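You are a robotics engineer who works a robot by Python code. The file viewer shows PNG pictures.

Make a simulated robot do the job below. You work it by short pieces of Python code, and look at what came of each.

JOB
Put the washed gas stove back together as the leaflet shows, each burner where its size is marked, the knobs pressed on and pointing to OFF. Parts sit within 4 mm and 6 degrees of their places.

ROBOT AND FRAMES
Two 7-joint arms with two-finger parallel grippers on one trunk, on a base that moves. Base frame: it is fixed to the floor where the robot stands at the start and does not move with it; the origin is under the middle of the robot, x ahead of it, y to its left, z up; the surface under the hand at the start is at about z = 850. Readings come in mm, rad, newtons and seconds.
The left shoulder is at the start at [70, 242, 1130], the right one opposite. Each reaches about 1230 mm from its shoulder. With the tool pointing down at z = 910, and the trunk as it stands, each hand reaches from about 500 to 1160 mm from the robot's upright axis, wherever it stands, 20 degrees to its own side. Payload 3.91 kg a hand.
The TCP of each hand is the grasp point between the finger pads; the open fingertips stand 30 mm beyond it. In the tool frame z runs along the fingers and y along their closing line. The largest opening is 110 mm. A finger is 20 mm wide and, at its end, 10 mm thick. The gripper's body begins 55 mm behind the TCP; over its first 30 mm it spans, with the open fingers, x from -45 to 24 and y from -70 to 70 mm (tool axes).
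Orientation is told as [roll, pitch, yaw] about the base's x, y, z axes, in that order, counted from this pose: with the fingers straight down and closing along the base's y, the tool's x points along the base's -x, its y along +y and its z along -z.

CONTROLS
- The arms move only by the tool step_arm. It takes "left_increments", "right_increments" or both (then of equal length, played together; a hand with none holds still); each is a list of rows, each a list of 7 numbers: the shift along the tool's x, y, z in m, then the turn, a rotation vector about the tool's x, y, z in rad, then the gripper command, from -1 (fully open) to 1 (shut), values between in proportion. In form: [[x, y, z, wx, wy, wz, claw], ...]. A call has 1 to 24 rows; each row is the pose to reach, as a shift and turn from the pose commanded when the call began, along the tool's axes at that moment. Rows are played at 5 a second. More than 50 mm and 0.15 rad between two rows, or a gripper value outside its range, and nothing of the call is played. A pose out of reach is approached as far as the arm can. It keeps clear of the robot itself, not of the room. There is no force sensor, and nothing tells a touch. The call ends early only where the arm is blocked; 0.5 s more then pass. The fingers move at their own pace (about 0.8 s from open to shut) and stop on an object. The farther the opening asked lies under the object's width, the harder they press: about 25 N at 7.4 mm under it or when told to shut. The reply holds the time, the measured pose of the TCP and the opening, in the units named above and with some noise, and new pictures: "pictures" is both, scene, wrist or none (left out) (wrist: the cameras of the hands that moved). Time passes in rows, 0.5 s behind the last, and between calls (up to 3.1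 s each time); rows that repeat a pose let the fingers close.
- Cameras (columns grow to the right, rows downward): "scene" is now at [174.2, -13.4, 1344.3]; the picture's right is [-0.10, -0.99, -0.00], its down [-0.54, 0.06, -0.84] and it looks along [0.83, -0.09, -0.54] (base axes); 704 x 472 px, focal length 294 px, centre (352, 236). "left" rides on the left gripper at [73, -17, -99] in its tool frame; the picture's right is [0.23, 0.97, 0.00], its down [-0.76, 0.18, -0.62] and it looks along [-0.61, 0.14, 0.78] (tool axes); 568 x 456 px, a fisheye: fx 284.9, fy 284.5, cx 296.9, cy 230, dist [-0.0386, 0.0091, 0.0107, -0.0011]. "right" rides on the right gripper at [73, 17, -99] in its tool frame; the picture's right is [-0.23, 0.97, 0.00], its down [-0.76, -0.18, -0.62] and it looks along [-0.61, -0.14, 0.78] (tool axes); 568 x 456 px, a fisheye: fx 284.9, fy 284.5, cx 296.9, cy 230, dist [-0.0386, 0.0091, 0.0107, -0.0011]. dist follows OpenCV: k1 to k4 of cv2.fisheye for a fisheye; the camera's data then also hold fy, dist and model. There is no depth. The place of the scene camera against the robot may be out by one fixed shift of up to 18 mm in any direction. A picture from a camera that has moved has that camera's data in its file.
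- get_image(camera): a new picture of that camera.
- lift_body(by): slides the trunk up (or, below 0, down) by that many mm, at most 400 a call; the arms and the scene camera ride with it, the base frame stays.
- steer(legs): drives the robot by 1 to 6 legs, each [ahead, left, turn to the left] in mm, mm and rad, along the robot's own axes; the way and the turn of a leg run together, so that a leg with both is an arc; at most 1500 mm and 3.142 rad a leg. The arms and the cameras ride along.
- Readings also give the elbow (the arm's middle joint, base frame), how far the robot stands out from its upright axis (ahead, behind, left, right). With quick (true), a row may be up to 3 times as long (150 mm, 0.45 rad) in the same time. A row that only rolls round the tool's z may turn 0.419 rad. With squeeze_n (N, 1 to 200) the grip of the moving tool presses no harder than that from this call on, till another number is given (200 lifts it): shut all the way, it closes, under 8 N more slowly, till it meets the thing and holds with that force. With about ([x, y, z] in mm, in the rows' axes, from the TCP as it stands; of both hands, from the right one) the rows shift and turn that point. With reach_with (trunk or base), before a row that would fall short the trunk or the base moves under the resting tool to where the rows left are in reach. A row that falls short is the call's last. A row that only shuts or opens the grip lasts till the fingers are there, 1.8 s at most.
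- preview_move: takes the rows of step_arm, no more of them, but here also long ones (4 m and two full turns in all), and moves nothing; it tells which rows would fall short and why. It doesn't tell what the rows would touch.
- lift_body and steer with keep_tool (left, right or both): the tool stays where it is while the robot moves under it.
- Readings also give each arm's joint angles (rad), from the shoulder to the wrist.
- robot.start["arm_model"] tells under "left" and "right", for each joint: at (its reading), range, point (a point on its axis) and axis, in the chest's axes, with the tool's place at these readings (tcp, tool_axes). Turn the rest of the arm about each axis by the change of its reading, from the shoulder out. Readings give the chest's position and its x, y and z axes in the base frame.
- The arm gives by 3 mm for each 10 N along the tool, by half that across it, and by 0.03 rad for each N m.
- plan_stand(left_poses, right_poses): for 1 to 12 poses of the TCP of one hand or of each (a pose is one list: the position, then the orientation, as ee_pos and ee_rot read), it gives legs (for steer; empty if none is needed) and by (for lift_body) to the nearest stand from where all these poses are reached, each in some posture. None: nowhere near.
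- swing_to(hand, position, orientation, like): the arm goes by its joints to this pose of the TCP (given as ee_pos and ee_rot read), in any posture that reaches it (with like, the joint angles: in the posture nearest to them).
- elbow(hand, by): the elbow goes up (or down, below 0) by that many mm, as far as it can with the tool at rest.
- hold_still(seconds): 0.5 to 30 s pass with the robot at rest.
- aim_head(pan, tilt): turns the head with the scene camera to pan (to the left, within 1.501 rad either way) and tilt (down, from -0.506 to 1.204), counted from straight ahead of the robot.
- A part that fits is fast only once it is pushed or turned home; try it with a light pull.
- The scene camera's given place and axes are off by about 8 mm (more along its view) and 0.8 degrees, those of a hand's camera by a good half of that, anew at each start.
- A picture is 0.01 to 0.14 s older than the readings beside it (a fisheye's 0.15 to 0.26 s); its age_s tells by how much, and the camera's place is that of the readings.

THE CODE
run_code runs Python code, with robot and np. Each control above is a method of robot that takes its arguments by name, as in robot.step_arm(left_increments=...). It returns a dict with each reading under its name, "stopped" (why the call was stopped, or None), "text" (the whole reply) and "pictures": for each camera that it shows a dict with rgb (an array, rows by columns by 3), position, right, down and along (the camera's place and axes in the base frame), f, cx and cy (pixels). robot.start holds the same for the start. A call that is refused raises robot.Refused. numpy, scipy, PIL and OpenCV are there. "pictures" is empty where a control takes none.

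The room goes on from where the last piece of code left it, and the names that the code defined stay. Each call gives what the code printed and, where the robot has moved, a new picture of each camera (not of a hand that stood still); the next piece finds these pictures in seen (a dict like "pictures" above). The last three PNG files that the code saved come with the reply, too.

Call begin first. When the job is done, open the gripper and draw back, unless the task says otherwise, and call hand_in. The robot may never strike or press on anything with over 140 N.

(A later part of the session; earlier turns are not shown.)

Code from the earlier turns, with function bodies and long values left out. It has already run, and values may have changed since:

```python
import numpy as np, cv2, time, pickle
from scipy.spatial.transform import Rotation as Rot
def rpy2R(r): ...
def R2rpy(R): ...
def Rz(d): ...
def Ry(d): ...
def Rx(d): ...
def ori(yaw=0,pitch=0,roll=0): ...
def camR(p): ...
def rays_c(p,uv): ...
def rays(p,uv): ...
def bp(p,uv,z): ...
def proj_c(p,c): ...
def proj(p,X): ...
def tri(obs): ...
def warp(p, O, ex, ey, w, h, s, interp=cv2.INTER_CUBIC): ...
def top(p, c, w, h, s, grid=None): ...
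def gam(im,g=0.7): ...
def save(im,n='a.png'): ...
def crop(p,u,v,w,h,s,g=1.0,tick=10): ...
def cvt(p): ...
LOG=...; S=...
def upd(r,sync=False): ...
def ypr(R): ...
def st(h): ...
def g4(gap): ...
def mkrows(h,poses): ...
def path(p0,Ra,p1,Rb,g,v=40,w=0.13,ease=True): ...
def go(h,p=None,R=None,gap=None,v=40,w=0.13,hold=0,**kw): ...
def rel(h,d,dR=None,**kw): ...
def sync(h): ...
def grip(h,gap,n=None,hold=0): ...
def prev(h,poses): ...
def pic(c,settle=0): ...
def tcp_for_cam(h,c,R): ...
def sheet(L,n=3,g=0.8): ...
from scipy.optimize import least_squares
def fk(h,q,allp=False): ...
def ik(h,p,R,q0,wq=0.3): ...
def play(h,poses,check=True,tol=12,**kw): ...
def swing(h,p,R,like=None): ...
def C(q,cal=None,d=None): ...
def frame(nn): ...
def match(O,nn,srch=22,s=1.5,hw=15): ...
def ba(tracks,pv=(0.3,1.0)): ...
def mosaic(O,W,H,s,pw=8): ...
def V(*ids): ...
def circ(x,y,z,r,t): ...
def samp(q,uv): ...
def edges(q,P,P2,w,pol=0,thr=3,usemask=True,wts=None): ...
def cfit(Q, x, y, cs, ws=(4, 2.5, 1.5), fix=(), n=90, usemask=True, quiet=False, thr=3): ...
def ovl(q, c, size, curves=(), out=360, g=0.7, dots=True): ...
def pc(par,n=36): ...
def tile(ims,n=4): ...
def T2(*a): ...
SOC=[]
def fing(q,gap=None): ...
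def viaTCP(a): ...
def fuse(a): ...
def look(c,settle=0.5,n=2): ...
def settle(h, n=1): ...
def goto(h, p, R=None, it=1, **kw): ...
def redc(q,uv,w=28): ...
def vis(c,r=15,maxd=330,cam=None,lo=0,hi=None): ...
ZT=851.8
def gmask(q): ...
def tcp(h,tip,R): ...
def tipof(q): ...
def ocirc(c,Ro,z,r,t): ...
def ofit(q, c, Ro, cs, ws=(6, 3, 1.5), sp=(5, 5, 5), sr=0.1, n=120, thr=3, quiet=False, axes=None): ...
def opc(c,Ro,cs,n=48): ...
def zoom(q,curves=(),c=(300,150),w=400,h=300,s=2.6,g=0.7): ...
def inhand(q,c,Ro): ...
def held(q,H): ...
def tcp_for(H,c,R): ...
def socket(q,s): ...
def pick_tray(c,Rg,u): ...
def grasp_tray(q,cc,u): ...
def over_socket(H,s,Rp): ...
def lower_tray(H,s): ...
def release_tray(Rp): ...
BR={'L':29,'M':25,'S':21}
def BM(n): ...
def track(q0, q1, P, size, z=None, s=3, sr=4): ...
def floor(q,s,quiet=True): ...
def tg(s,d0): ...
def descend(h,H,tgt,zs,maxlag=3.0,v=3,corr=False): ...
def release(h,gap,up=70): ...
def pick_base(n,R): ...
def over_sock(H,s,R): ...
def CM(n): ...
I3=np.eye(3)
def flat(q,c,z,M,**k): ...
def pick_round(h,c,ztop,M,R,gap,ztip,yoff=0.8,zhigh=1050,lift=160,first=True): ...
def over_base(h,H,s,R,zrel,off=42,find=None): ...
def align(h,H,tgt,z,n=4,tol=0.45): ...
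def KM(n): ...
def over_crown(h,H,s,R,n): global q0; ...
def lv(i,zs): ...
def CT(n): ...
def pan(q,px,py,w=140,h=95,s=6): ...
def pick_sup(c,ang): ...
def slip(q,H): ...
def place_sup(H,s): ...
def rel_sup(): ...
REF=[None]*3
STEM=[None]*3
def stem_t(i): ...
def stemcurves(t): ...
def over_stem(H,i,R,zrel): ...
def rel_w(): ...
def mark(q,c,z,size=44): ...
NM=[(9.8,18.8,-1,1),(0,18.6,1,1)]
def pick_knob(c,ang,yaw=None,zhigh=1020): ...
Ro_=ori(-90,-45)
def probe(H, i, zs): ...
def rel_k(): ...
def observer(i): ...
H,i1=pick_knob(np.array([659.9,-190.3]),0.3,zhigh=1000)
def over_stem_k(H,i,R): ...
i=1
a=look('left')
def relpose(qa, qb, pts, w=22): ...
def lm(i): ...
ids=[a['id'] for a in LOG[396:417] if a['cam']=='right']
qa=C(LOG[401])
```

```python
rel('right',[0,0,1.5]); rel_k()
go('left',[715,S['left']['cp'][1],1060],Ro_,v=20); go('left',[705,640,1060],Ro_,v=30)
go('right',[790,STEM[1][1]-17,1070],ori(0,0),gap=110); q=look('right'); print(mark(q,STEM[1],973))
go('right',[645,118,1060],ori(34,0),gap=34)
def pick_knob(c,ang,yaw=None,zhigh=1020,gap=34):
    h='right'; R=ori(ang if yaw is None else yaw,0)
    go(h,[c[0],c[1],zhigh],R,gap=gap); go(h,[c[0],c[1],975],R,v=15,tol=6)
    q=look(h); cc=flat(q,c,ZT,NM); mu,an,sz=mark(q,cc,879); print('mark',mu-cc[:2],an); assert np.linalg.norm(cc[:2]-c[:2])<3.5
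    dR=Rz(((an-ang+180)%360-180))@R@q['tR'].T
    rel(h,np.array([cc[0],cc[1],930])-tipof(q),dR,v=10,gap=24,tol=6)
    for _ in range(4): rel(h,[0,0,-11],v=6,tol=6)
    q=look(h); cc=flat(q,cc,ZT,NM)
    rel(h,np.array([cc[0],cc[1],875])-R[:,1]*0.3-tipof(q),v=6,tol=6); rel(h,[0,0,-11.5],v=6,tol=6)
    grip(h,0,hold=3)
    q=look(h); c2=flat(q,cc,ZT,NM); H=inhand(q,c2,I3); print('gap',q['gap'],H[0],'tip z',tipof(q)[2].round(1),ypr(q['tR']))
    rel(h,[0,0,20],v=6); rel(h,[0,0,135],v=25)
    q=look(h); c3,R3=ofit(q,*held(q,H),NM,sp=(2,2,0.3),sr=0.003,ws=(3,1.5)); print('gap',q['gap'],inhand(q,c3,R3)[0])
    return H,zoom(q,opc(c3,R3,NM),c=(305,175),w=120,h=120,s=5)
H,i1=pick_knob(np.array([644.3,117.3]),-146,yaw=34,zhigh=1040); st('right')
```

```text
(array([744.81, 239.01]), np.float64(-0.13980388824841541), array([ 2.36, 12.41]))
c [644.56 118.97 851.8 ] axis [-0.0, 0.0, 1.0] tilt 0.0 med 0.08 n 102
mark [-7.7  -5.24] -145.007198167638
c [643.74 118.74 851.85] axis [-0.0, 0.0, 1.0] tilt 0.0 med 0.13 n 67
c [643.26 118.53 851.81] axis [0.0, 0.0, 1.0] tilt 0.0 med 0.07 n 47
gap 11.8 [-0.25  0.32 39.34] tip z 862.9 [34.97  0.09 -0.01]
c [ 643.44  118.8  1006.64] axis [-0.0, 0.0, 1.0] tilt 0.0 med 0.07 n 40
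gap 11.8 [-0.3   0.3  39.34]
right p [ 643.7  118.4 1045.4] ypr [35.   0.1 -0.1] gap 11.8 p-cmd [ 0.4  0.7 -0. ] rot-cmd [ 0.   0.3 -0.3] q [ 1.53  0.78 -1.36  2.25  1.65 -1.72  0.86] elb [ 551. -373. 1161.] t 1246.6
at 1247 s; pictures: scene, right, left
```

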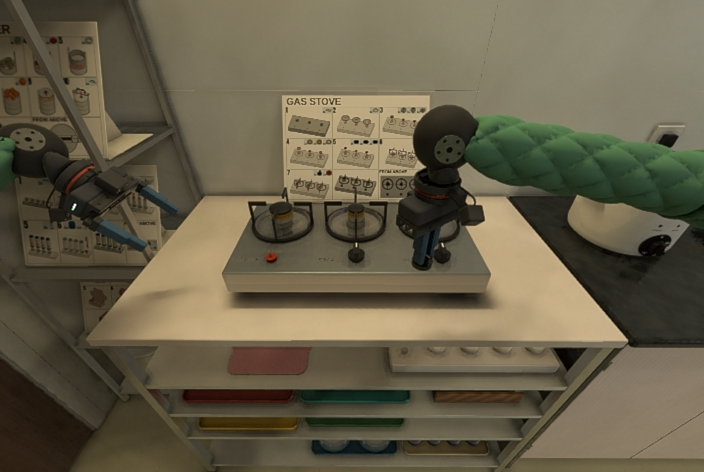

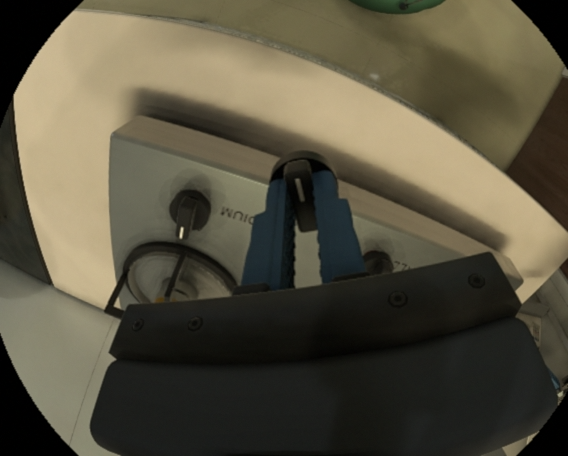

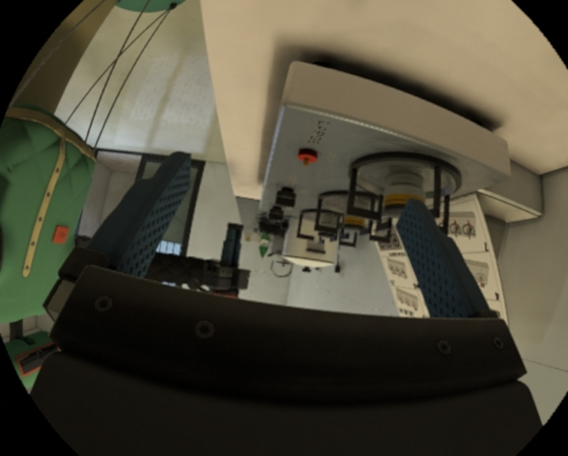

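```python
go('right',[660,150,1045],ori(110,0),w=0.13); Rn2=ori(180.2,0); go('right',[670,180,1045],Rn2,w=0.13)
i=0; q,c,Ro,t_=over_stem_k(H,i,Rn2)
print(mark(q,c,c[2]+27.2))
go('left',[715,STEM[i][1]+135,1050],Ro_,v=20); go('left',[715,STEM[i][1]+130,1003],Ro_,v=15); a=look('left')
save(tile([zoom(q,opc(c,Ro,NM)+stemcurves(t_),c=(305,175),w=120,h=120,s=5),ovl(a,[*STEM[i],956],60,out=600)],2))
```

```text
align e [ -3.75  -2.1  -12.44] tilt 0.4
 align e [-0.03  0.19 -0.22] tilt 0.4
right p [733.4 427.4 998.7] ypr [-179.8   -0.2   -0.3] gap 11.8 p-cmd [2.3 0.1 1.3] rot-cmd [0.3 0.2 0. ] q [ 1.49  0.17 -1.44  1.74  1.5  -1.69 -1.59] elb [ 673.  -73. 1133.] t 1259.8
(array([743.55, 426.5 ]), np.float64(-0.1505676062868938), array([ 2.15, 11.44]))
at 1264 s; pictures: scene, right, left, a.png
```

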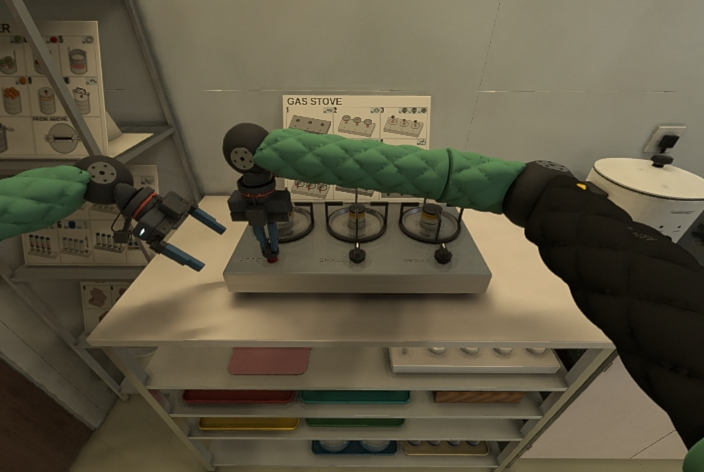

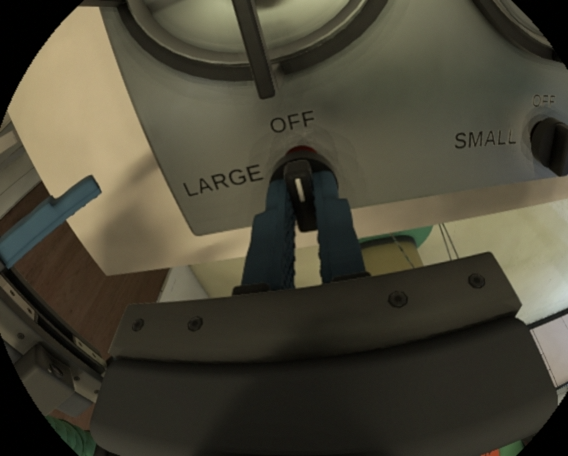

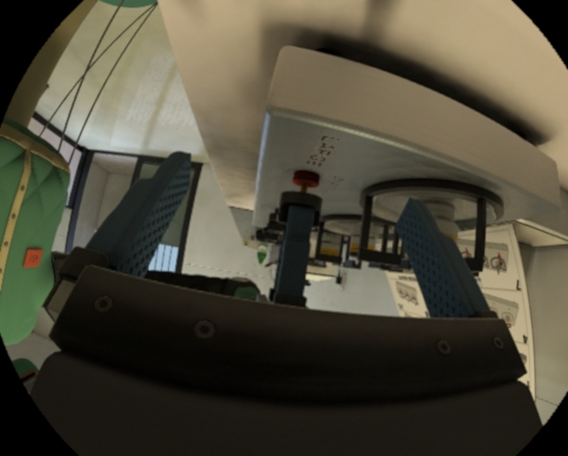

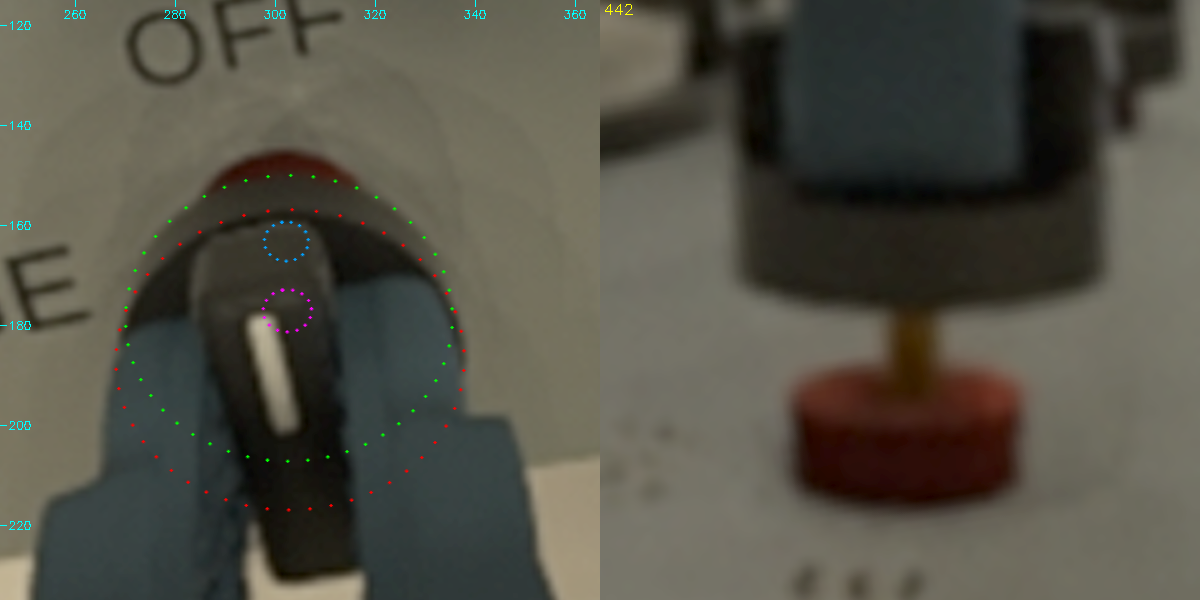

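```python
rel('right',[0.6,0.1,0])
q,e,lag=descend('right',H,stem_t(i),[-1,-3.5,-7,-9,-11,-13.5],maxlag=3.2,v=2.5)
assert e[2]<-9
n_=lag
q=probe(H,i,[-2.5,-4.5,0,n_,n_+1.5,n_])
a=look('left'); save(ovl(a,[*STEM[i],956],60,out=600))
```

```text
want -1.0 rel [-0.07  0.25 -0.97] lag 0.0 gap 11.8 tilt 0.4
 want -3.5 rel [ 0.42 -0.16 -2.79] lag 0.7 gap 11.8 tilt 0.4
 want -7.0 rel [ 0.74 -0.64 -6.66] lag 0.3 gap 11.8 tilt 0.4
 want -9.0 rel [ 0.75 -0.48 -8.57] lag 0.4 gap 11.8 tilt 0.4
 want -11.0 rel [ 0.98 -0.32 -9.31] lag 1.7 gap 11.8 tilt 0.3
 want -13.5 rel [ 1.   -0.33 -9.28] lag 4.2 gap 11.8 tilt 0.3
 cmd -2.5 rel [ 0.98 -0.31 -9.27] word px [203.52 194.01] slip [ 0.01 -0.07  0.  ] gap 11.8
 cmd -4.5 rel [ 0.98 -0.25 -9.37] word px [203.6  193.93] slip [ 0.01 -0.08  0.  ] gap 11.9
 cmd +0.0 rel [ 1.   -0.23 -9.37] word px [203.59 194.01] slip [-0.01 -0.11  0.  ] gap 11.9
 cmd +4.2 rel [ 1.   -0.25 -9.38] word px [203.56 194.03] slip [-0.01 -0.05  0.  ] gap 11.9
 cmd +5.7 rel [ 1.03 -0.28 -9.33] word px [203.54 194.04] slip [-0.   -0.08  0.  ] gap 11.9
 cmd +4.2 rel [ 1.01 -0.27 -9.38] word px [203.53 194.05] slip [ 0.   -0.07  0.  ] gap 11.8
at 1278 s; pictures: scene, right, a.png
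```

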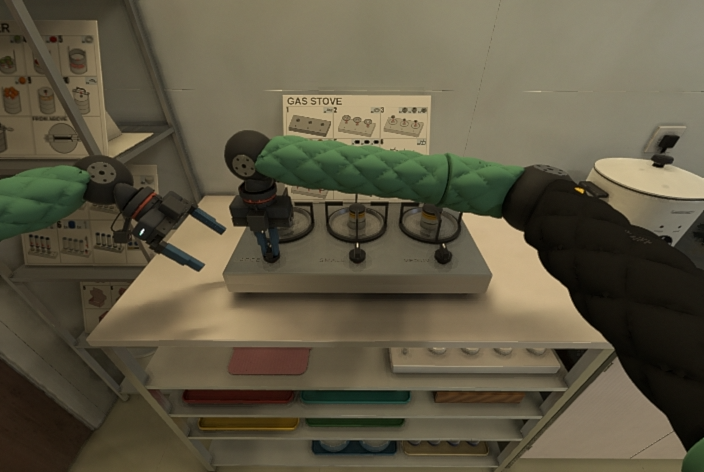

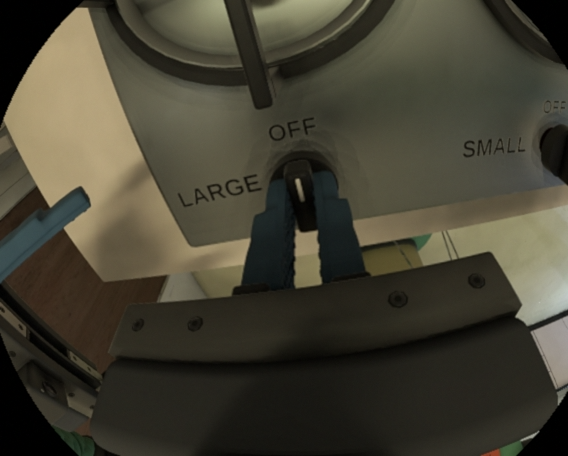

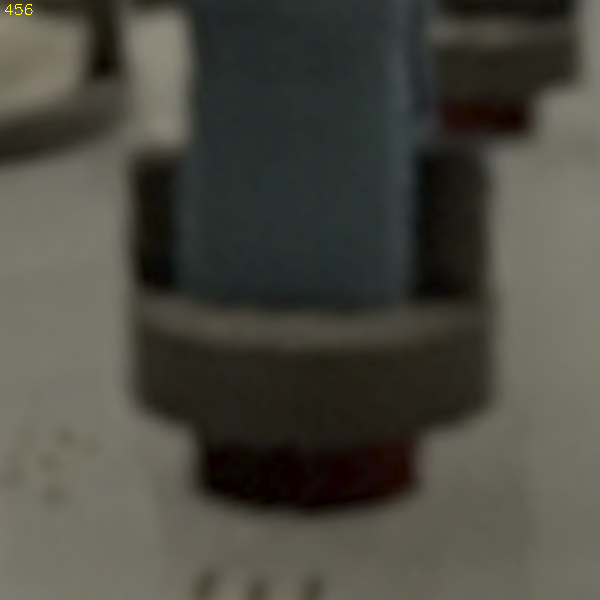

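```python
rel('right',[0,0,2]); rel_k()
go('left',[705,600,1070],Ro_,v=20); go('left',[650,700,1100],ori(-45,-20),v=30)
go('right',[690,400,1090],ori(100,0)); go('right',[700,380,1090],ori(0,0),gap=110)
TOPV=[];SIDE=[];KT=[]
for i in range(3):
    y=SOC[i][1]
    go('right',[790,y-17,1075],ori(0,0)); q=look('right'); t_=stem_t(i)(q); mu,an,sz=mark(q,t_,973.3); cc=flat(q,t_,946.2,NM,quiet=True)
    print('knob',i,'off stem',(cc-t_)[:2],'angle %.1f'%an,'mark',mu-t_[:2],'stove shift',t_[:2]-STEM[i]); KT.append(q)
    go('right',[895,y-17,1150],ori(0,0)); q=look('right'); TOPV.append(q)
for i in(2,1,0):
    y=SOC[i][1]
    if i==2: go('right',[740,y,1090],ori(0,-20))
    go('right',[700,y,1015],ori(0,-40),v=25); SIDE.append(look('right'))
SIDE=SIDE[::-1]
go('right',[690,300,1080],ori(0,-20)); go('right',[680,-150,1100],ori(0,0))
save(tile([gam(top(q,[850,SOC[i][1],985],190,260,2.8,None),0.65) for i,q in enumerate(TOPV)],3),'a.png')
save(np.vstack([tile([ovl(q,[*STEM[i],952],60,out=500) for i,q in enumerate(SIDE)],3),tile([ovl(q,[*SOC[i][:2],960],190,out=500) for i,q in enumerate(SIDE)],3)]),'b.png')
```

```text
knob 0 off stem [0.14 0.12] angle 0.1 mark [9.14 0.18] stove shift [0.42 0.44]
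knob 1 off stem [ 0.19 -0.34] angle -0.2 mark [ 9.15 -0.29] stove shift [ 0.45 -1.95]
knob 2 off stem [ 0.24 -0.16] angle 0.6 mark [9.03 0.02] stove shift [-0.63 -0.75]
at 1321 s; pictures: scene, right, left, a.png, b.png
```

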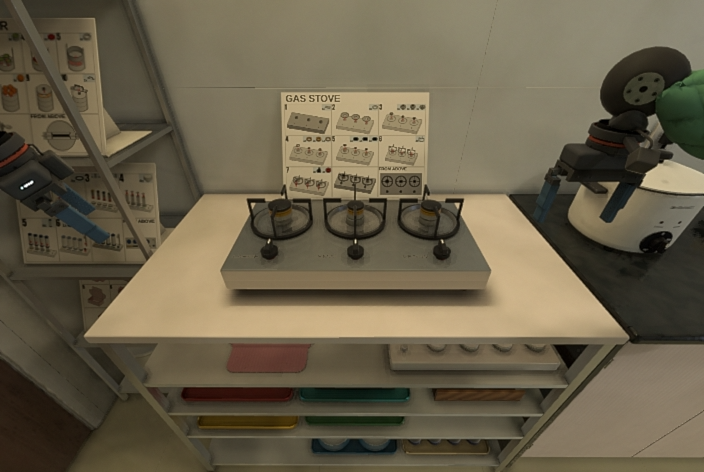

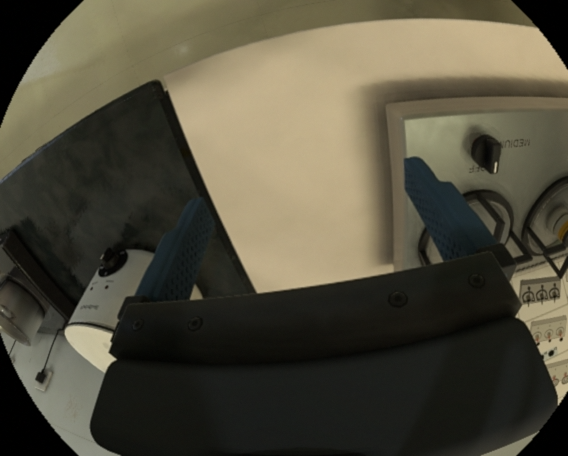

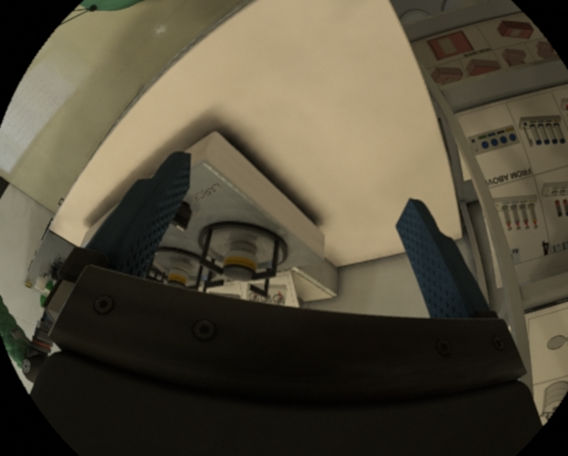

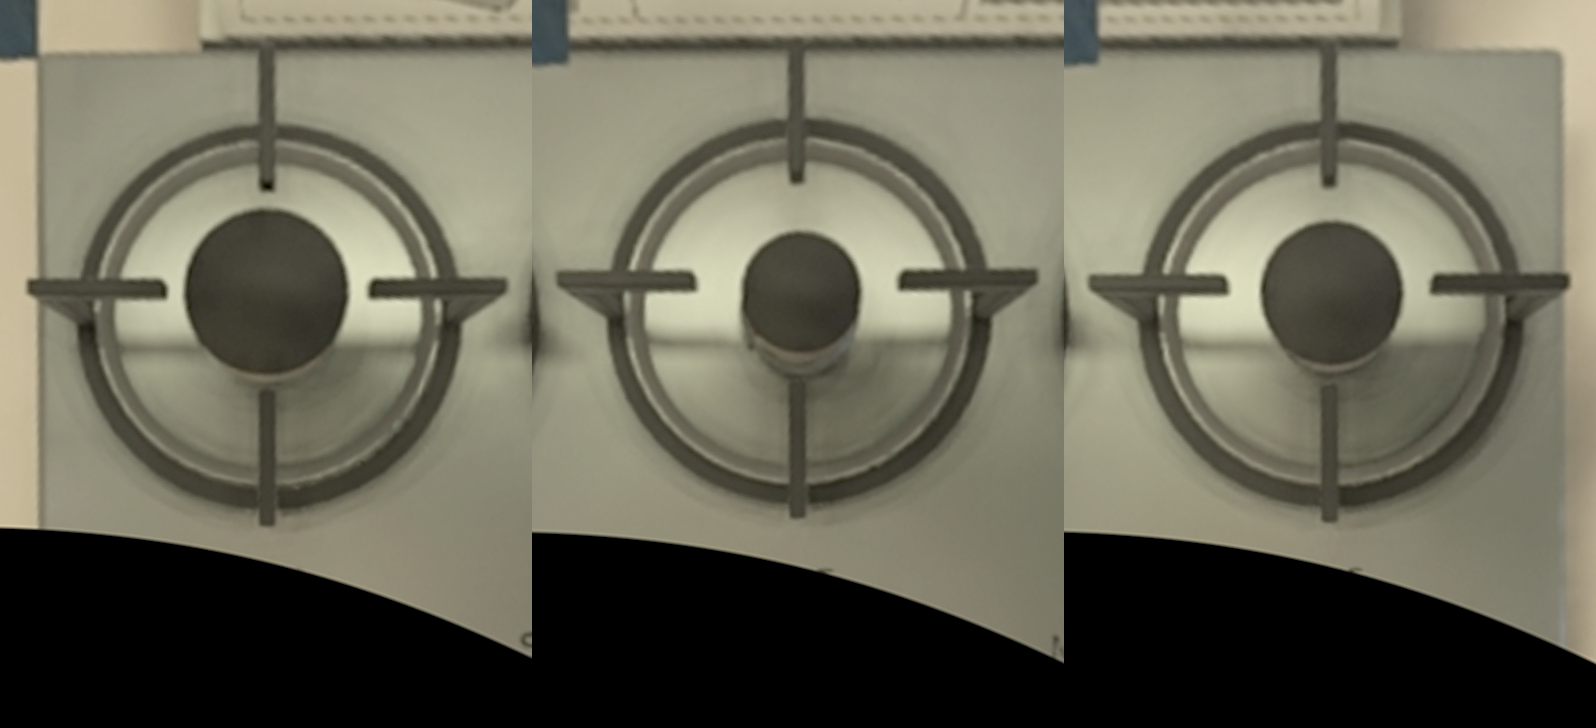

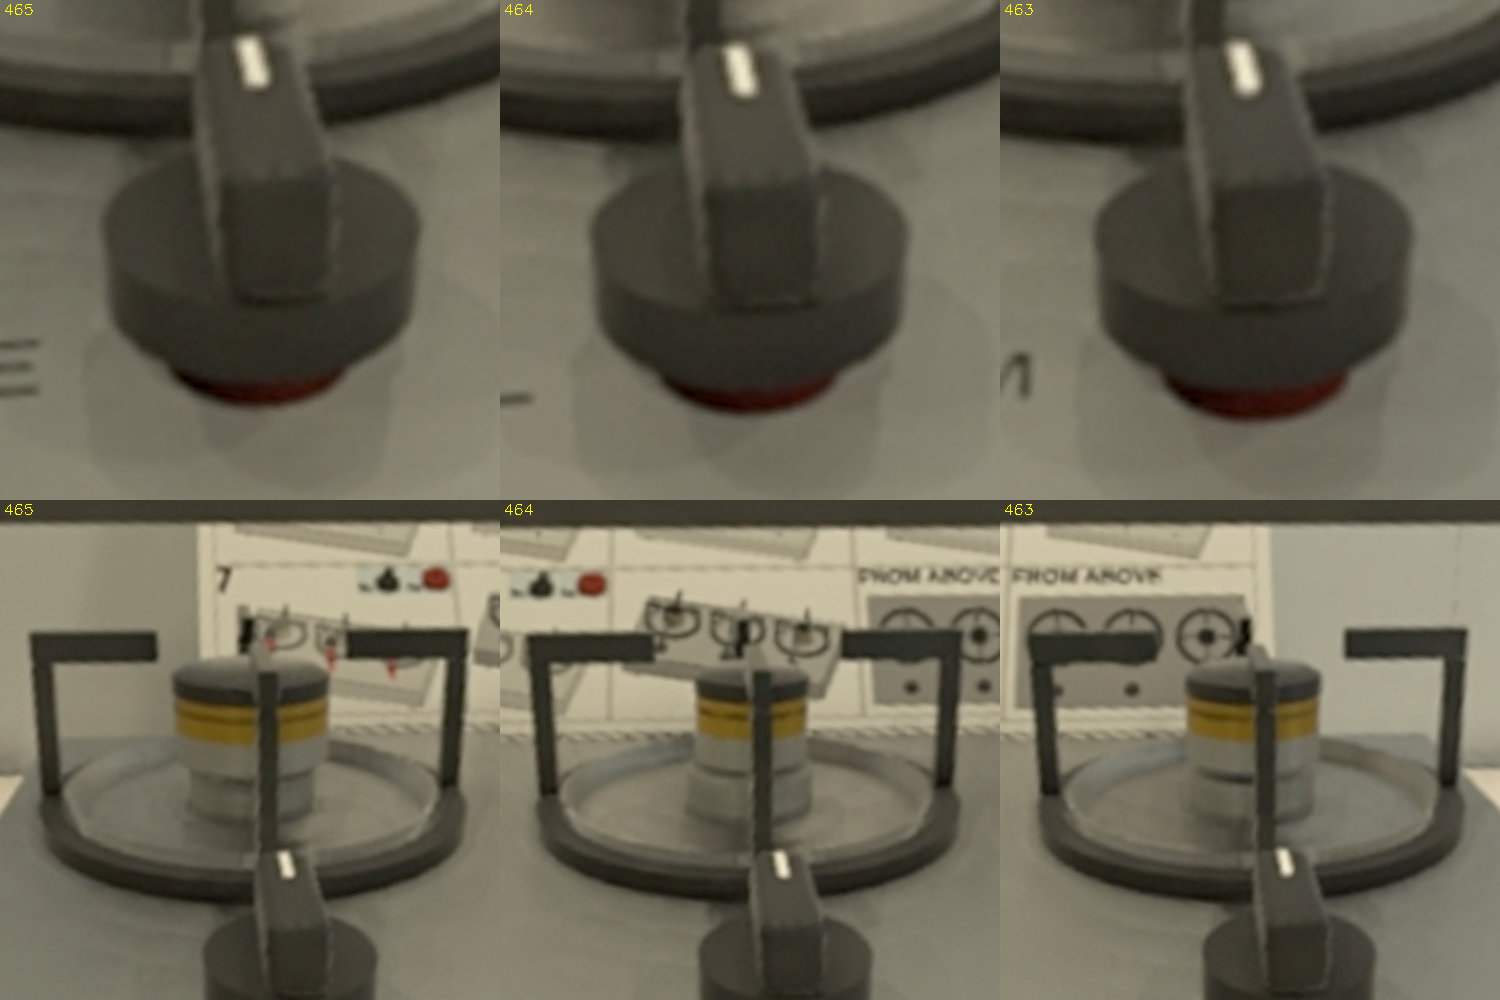

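```python
for i,q in enumerate(TOPV):
    n='LSM'[i]; s=SOC[i]
    ring=ofit(q,[s[0],s[1],937],I3,[(7,79.4,-1,1),(0,79.3,1,1)],sp=(5,5,0.2),sr=0.001,n=180,quiet=True)[0]
    cap=flat(q,s,989.6,[(0,BR[n],-1,1)],quiet=True); tr_=floor(q,s)
    print(n,'ring-socket',(ring[:2]-s[:2]).round(1),'tray-socket',(tr_[:2]-s[:2]).round(1),'cap-socket',(cap[:2]-s[:2]).round(1),'ring-cap',(ring-cap)[:2].round(1))
for i,(qs,qt) in enumerate(zip(SIDE,KT)):
    obs=[]
    for q in(qs,qt):
        P=np.array([STEM[i][0],STEM[i][1]+50,936.5]); sh,mx=track(REF[i],q,P,(46,18)); q2=dict(q); q2['position']=q['position']-np.r_[sh,0]; q2.pop('mask',None)
        im=q['rgb'].astype(float).mean(2); u0=proj(q2,[STEM[i][0]+9.1,STEM[i][1],973.3]); u,v=u0.round().astype(int); w=9
        pa=im[v-w:v+w+1,u-6:u+7]; m=np.clip(pa-(np.median(pa)+pa.max())/2,0,None); yy,xx=np.mgrid[v-w:v+w+1,u-6:u+7]
        if q is qs: obs.append((q2,np.array([(m*xx).sum(),(m*yy).sum()])/m.sum()))
        else: obs.append((q2,proj(q2,[*mark(q2,STEM[i],973.3)[0],973.3])))
    X_,_=tri(obs); print('knob',i,'mark from stem',(X_[:2]-STEM[i]).round(2),'z %.2f'%X_[2],'ncc %.2f'%mx)
st('left'); st('right')
```

```text
L ring-socket [-0.8 -0.6] tray-socket [ 0.5 -0.1] cap-socket [ 0.7 -0. ] ring-cap [-1.5 -0.6]
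S ring-socket [1.9 0.1] tray-socket [1.9 0.8] cap-socket [ 0.9 -1.1] ring-cap [1.  1.2]
M ring-socket [-0.8  0.1] tray-socket [-0.1 -0.1] cap-socket [-0.8 -0.5] ring-cap [0.  0.6]
knob 0 mark from stem [9.29 0.12] z 972.13 ncc 0.98
knob 1 mark from stem [ 9.3  -0.08] z 971.95 ncc 0.97
knob 2 mark from stem [9.14 0.01] z 972.24 ncc 0.97
left p [ 649.9  700.7 1100.5] ypr [-45.2 -20.1   0.2] gap 109.8 p-cmd [-0.1  0.7  0.5] rot-cmd [ 0.1 -0.2 -0.1] q [ 1.5   1.55 -1.23  2.18  1.77 -1.44 -0.14] elb [ 187. 1009. 1169.] t 1321.4
right p [ 679.9 -150.3 1099.9] ypr [-0.2  0.3 -0. ] gap 110.2 p-cmd [-0.1 -0.3 -0.1] rot-cmd [ 0.   0.3 -0.2] q [ 1.31  1.19 -0.98  2.14  1.68 -1.92  0.94] elb [ 368. -506. 1120.] t 1321.4
at 1321 s; pictures: none, as the robot has not moved
```

```python
old=C(LOG[456])
go('left',[705,620,1070],Ro_,v=25); go('left',LOG[456]['cp']+[0,8,40],LOG[456]['cR'],v=20); go('left',LOG[456]['cp'],LOG[456]['cR'],v=10); new=look('left',n=4)
go('left',[705,620,1080],Ro_,v=20); go('left',[640,660,1120],ori(-20,0),v=30)
out=[]
for q in(old,new):
    im=warp(q,[*STEM[0],950],[-1,0,0],[0,0,-1],50,50,10).astype(float); red=(im[...,0]-im[...,1]); g=im[...,1]
    cx=(np.clip(red-10,0,None).sum(0)@np.arange(500))/np.clip(red-10,0,None).sum(); a_,b_=int(cx-40),int(cx+40)
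    pr=red[:,a_:b_].mean(1); pg=g[:,a_:b_].mean(1); d=np.gradient(cv2.GaussianBlur(pg[:,None],(0,0),4)[:,0]); k=np.argmax(pr)
    def peak(d,lo,hi): 
        w=np.clip(d[lo:hi]-0.6*d[lo:hi].max(),0,None); return (w@np.arange(lo,hi))/w.sum()
    e1=peak(-d,k-70,k); e2=peak(d,k,k+70); print('skirt edge to washer foot %.2f mm'%((e2-e1)/10)); out.append(gam(im.astype(np.uint8),0.6))
save(np.hstack(out)); st('left')
```

```text
skirt edge to washer foot 6.84 mm
Traceback (most recent call last):
  File "code101", line 12, in <module>
    e1=peak(-d,k-70,k); e2=peak(d,k,k+70); print('skirt edge to washer foot %.2f mm'%((e2-e1)/10)); out.append(gam(im.astype(np.uint8),0.6))
  File "code101", line 11, in peak
    w=np.clip(d[lo:hi]-0.6*d[lo:hi].max(),0,None); return (w@np.arange(lo,hi))/w.sum()
                           ~~~~~~~~~~~~^^
ValueError: zero-size array to reduction operation maximum which has no identity
at 1333 s; pictures: scene, left
```

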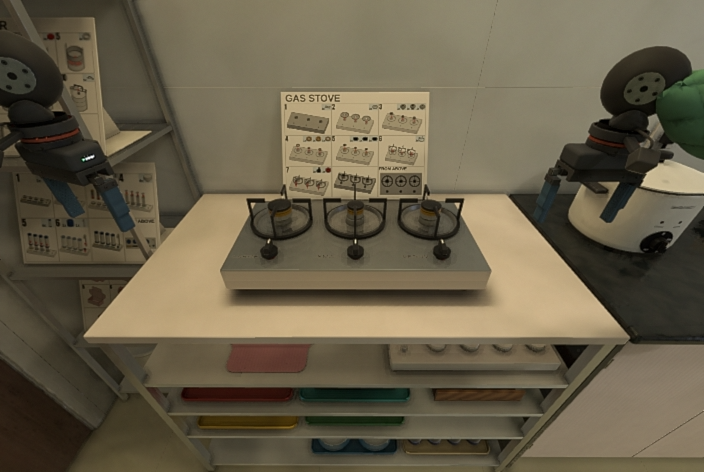

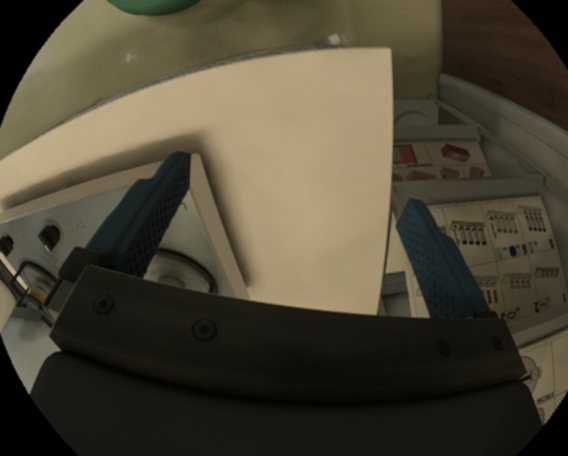

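```python
out=[]
for q in(old,new):
    im=warp(q,[*STEM[0],950],[-1,0,0],[0,0,-1],50,50,10).astype(float); red=(im[...,0]-im[...,1]); red[:270]=0; g=im[...,1]
    cx=(np.clip(red-10,0,None).sum(0)@np.arange(500))/np.clip(red-10,0,None).sum(); a_,b_=int(cx-40),int(cx+40)
    pr=red[:,a_:b_].mean(1); pg=g[:,a_:b_].mean(1); d=np.gradient(cv2.GaussianBlur(pg[:,None],(0,0),4)[:,0]); k=np.argmax(pr)
    e1=peak(-d,k-70,k); e2=peak(d,k,k+70); print('skirt edge to washer foot %.2f mm'%((e2-e1)/10),q['position']); out.append(gam(im.astype(np.uint8),0.6))
save(np.hstack(out)); st('left'); st('right')
```

```text
skirt edge to washer foot 6.84 mm [ 696.75  672.3  1020.01]
skirt edge to washer foot 5.24 mm [ 698.41  671.91 1019.61]
left p [ 639.8  661.2 1120.8] ypr [-19.9   0.2   0.3] gap 109.8 p-cmd [-0.2  1.2  0.8] rot-cmd [0.4 0.  0.1] q [ 1.5   1.36 -1.16  2.17  1.75 -1.86  0.49] elb [ 287.  990. 1163.] t 1332.6
right p [ 680.1 -150.2 1099.7] ypr [-0.2  0.3 -0. ] gap 110.2 p-cmd [ 0.1 -0.2 -0.3] rot-cmd [ 0.   0.3 -0.2] q [ 1.31  1.19 -0.98  2.14  1.68 -1.92  0.94] elb [ 369. -507. 1123.] t 1332.6
at 1333 s; pictures: a.png
```

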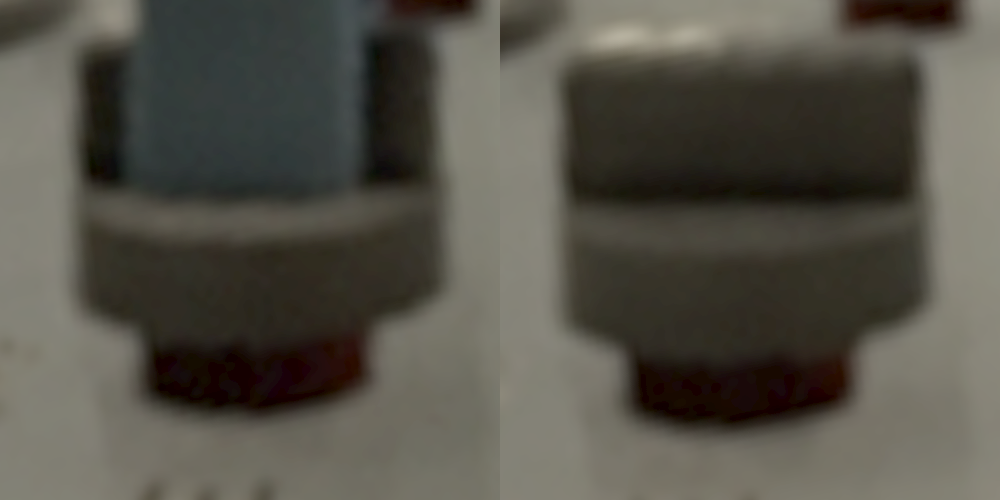

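```python
def W(q,y=None): 
    im=warp(q,[STEM[0][0],STEM[0][1] if y is None else y,950],[-1,0,0],[0,0,-1],70,60,10).astype(np.float32); return im
A_,B_=W(old),W(new)
def edge(im,x0,x1,y0,y1,sg):
    p=np.log(im[y0:y1,x0:x1,1].mean(1)+3); d=sg*np.gradient(cv2.GaussianBlur(p[:,None],(0,0),3)[:,0]); w=np.clip(d-0.5*d.max(),0,None); return y0+(w@np.arange(len(w)))/w.sum()
def vedge(im,x0,x1,y0,y1,sg):
    p=im[y0:y1,x0:x1,1].mean(0); d=sg*np.gradient(cv2.GaussianBlur(p[:,None],(0,0),3)[:,0]); w=np.clip(d-0.5*d.max(),0,None); return x0+(w@np.arange(len(w)))/w.sum()
def hedge(im,x0,x1,y0,y1):
    p=im[y0:y1,x0:x1,1].mean(1); d=np.gradient(cv2.GaussianBlur(p[:,None],(0,0),3)[:,0]); w=np.clip(d-0.5*d.max(),0,None); return y0+(w@np.arange(len(w)))/w.sum()
for im in(A_,B_):
    l,r_=vedge(im,130,220,300,340,-1),vedge(im,490,580,300,340,1); cx=int(round((l+r_)/2))
    wl,wr=vedge(im,210,280,415,435,-1),vedge(im,430,500,415,435,1); wx=int(round((wl+wr)/2))
    e_l=hedge(im,cx-165,cx-135,330,410); e_r=hedge(im,cx+135,cx+165,330,410); ft=hedge(im,wx-50,wx+50,430,510)
    print('skirt x',(l+r_)/2,'washer x',(wl+wr)/2,'skirt underside',e_l,e_r,'foot',ft,'diff',(ft-(e_l+e_r)/2)/10)
# same for the middle knob: popped, resting unlatched (417)
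save(gam(np.hstack([A_,B_]).astype(np.uint8),0.6))
```

```text
skirt x 360.09896855394317 washer x 355.14822658096483 skirt underside 374.51310932110226 365.31900184252 foot 467.12585794901554 diff 9.720980236720441
skirt x 345.578764847411 washer x 340.51027420413067 skirt underside 391.5517887741298 377.4864919230072 foot 481.75999817280206 diff 9.724085782423355
at 1333 s; pictures: a.png
```

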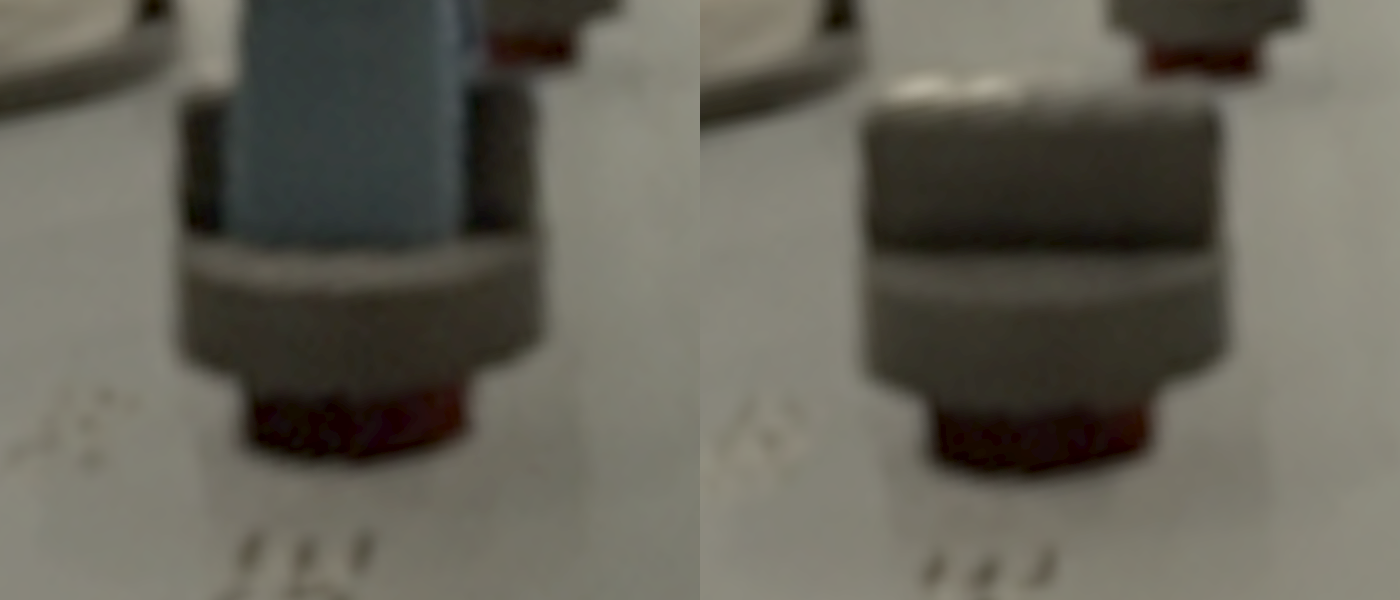

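Request:
hand_in()

```text
Handed in.
```

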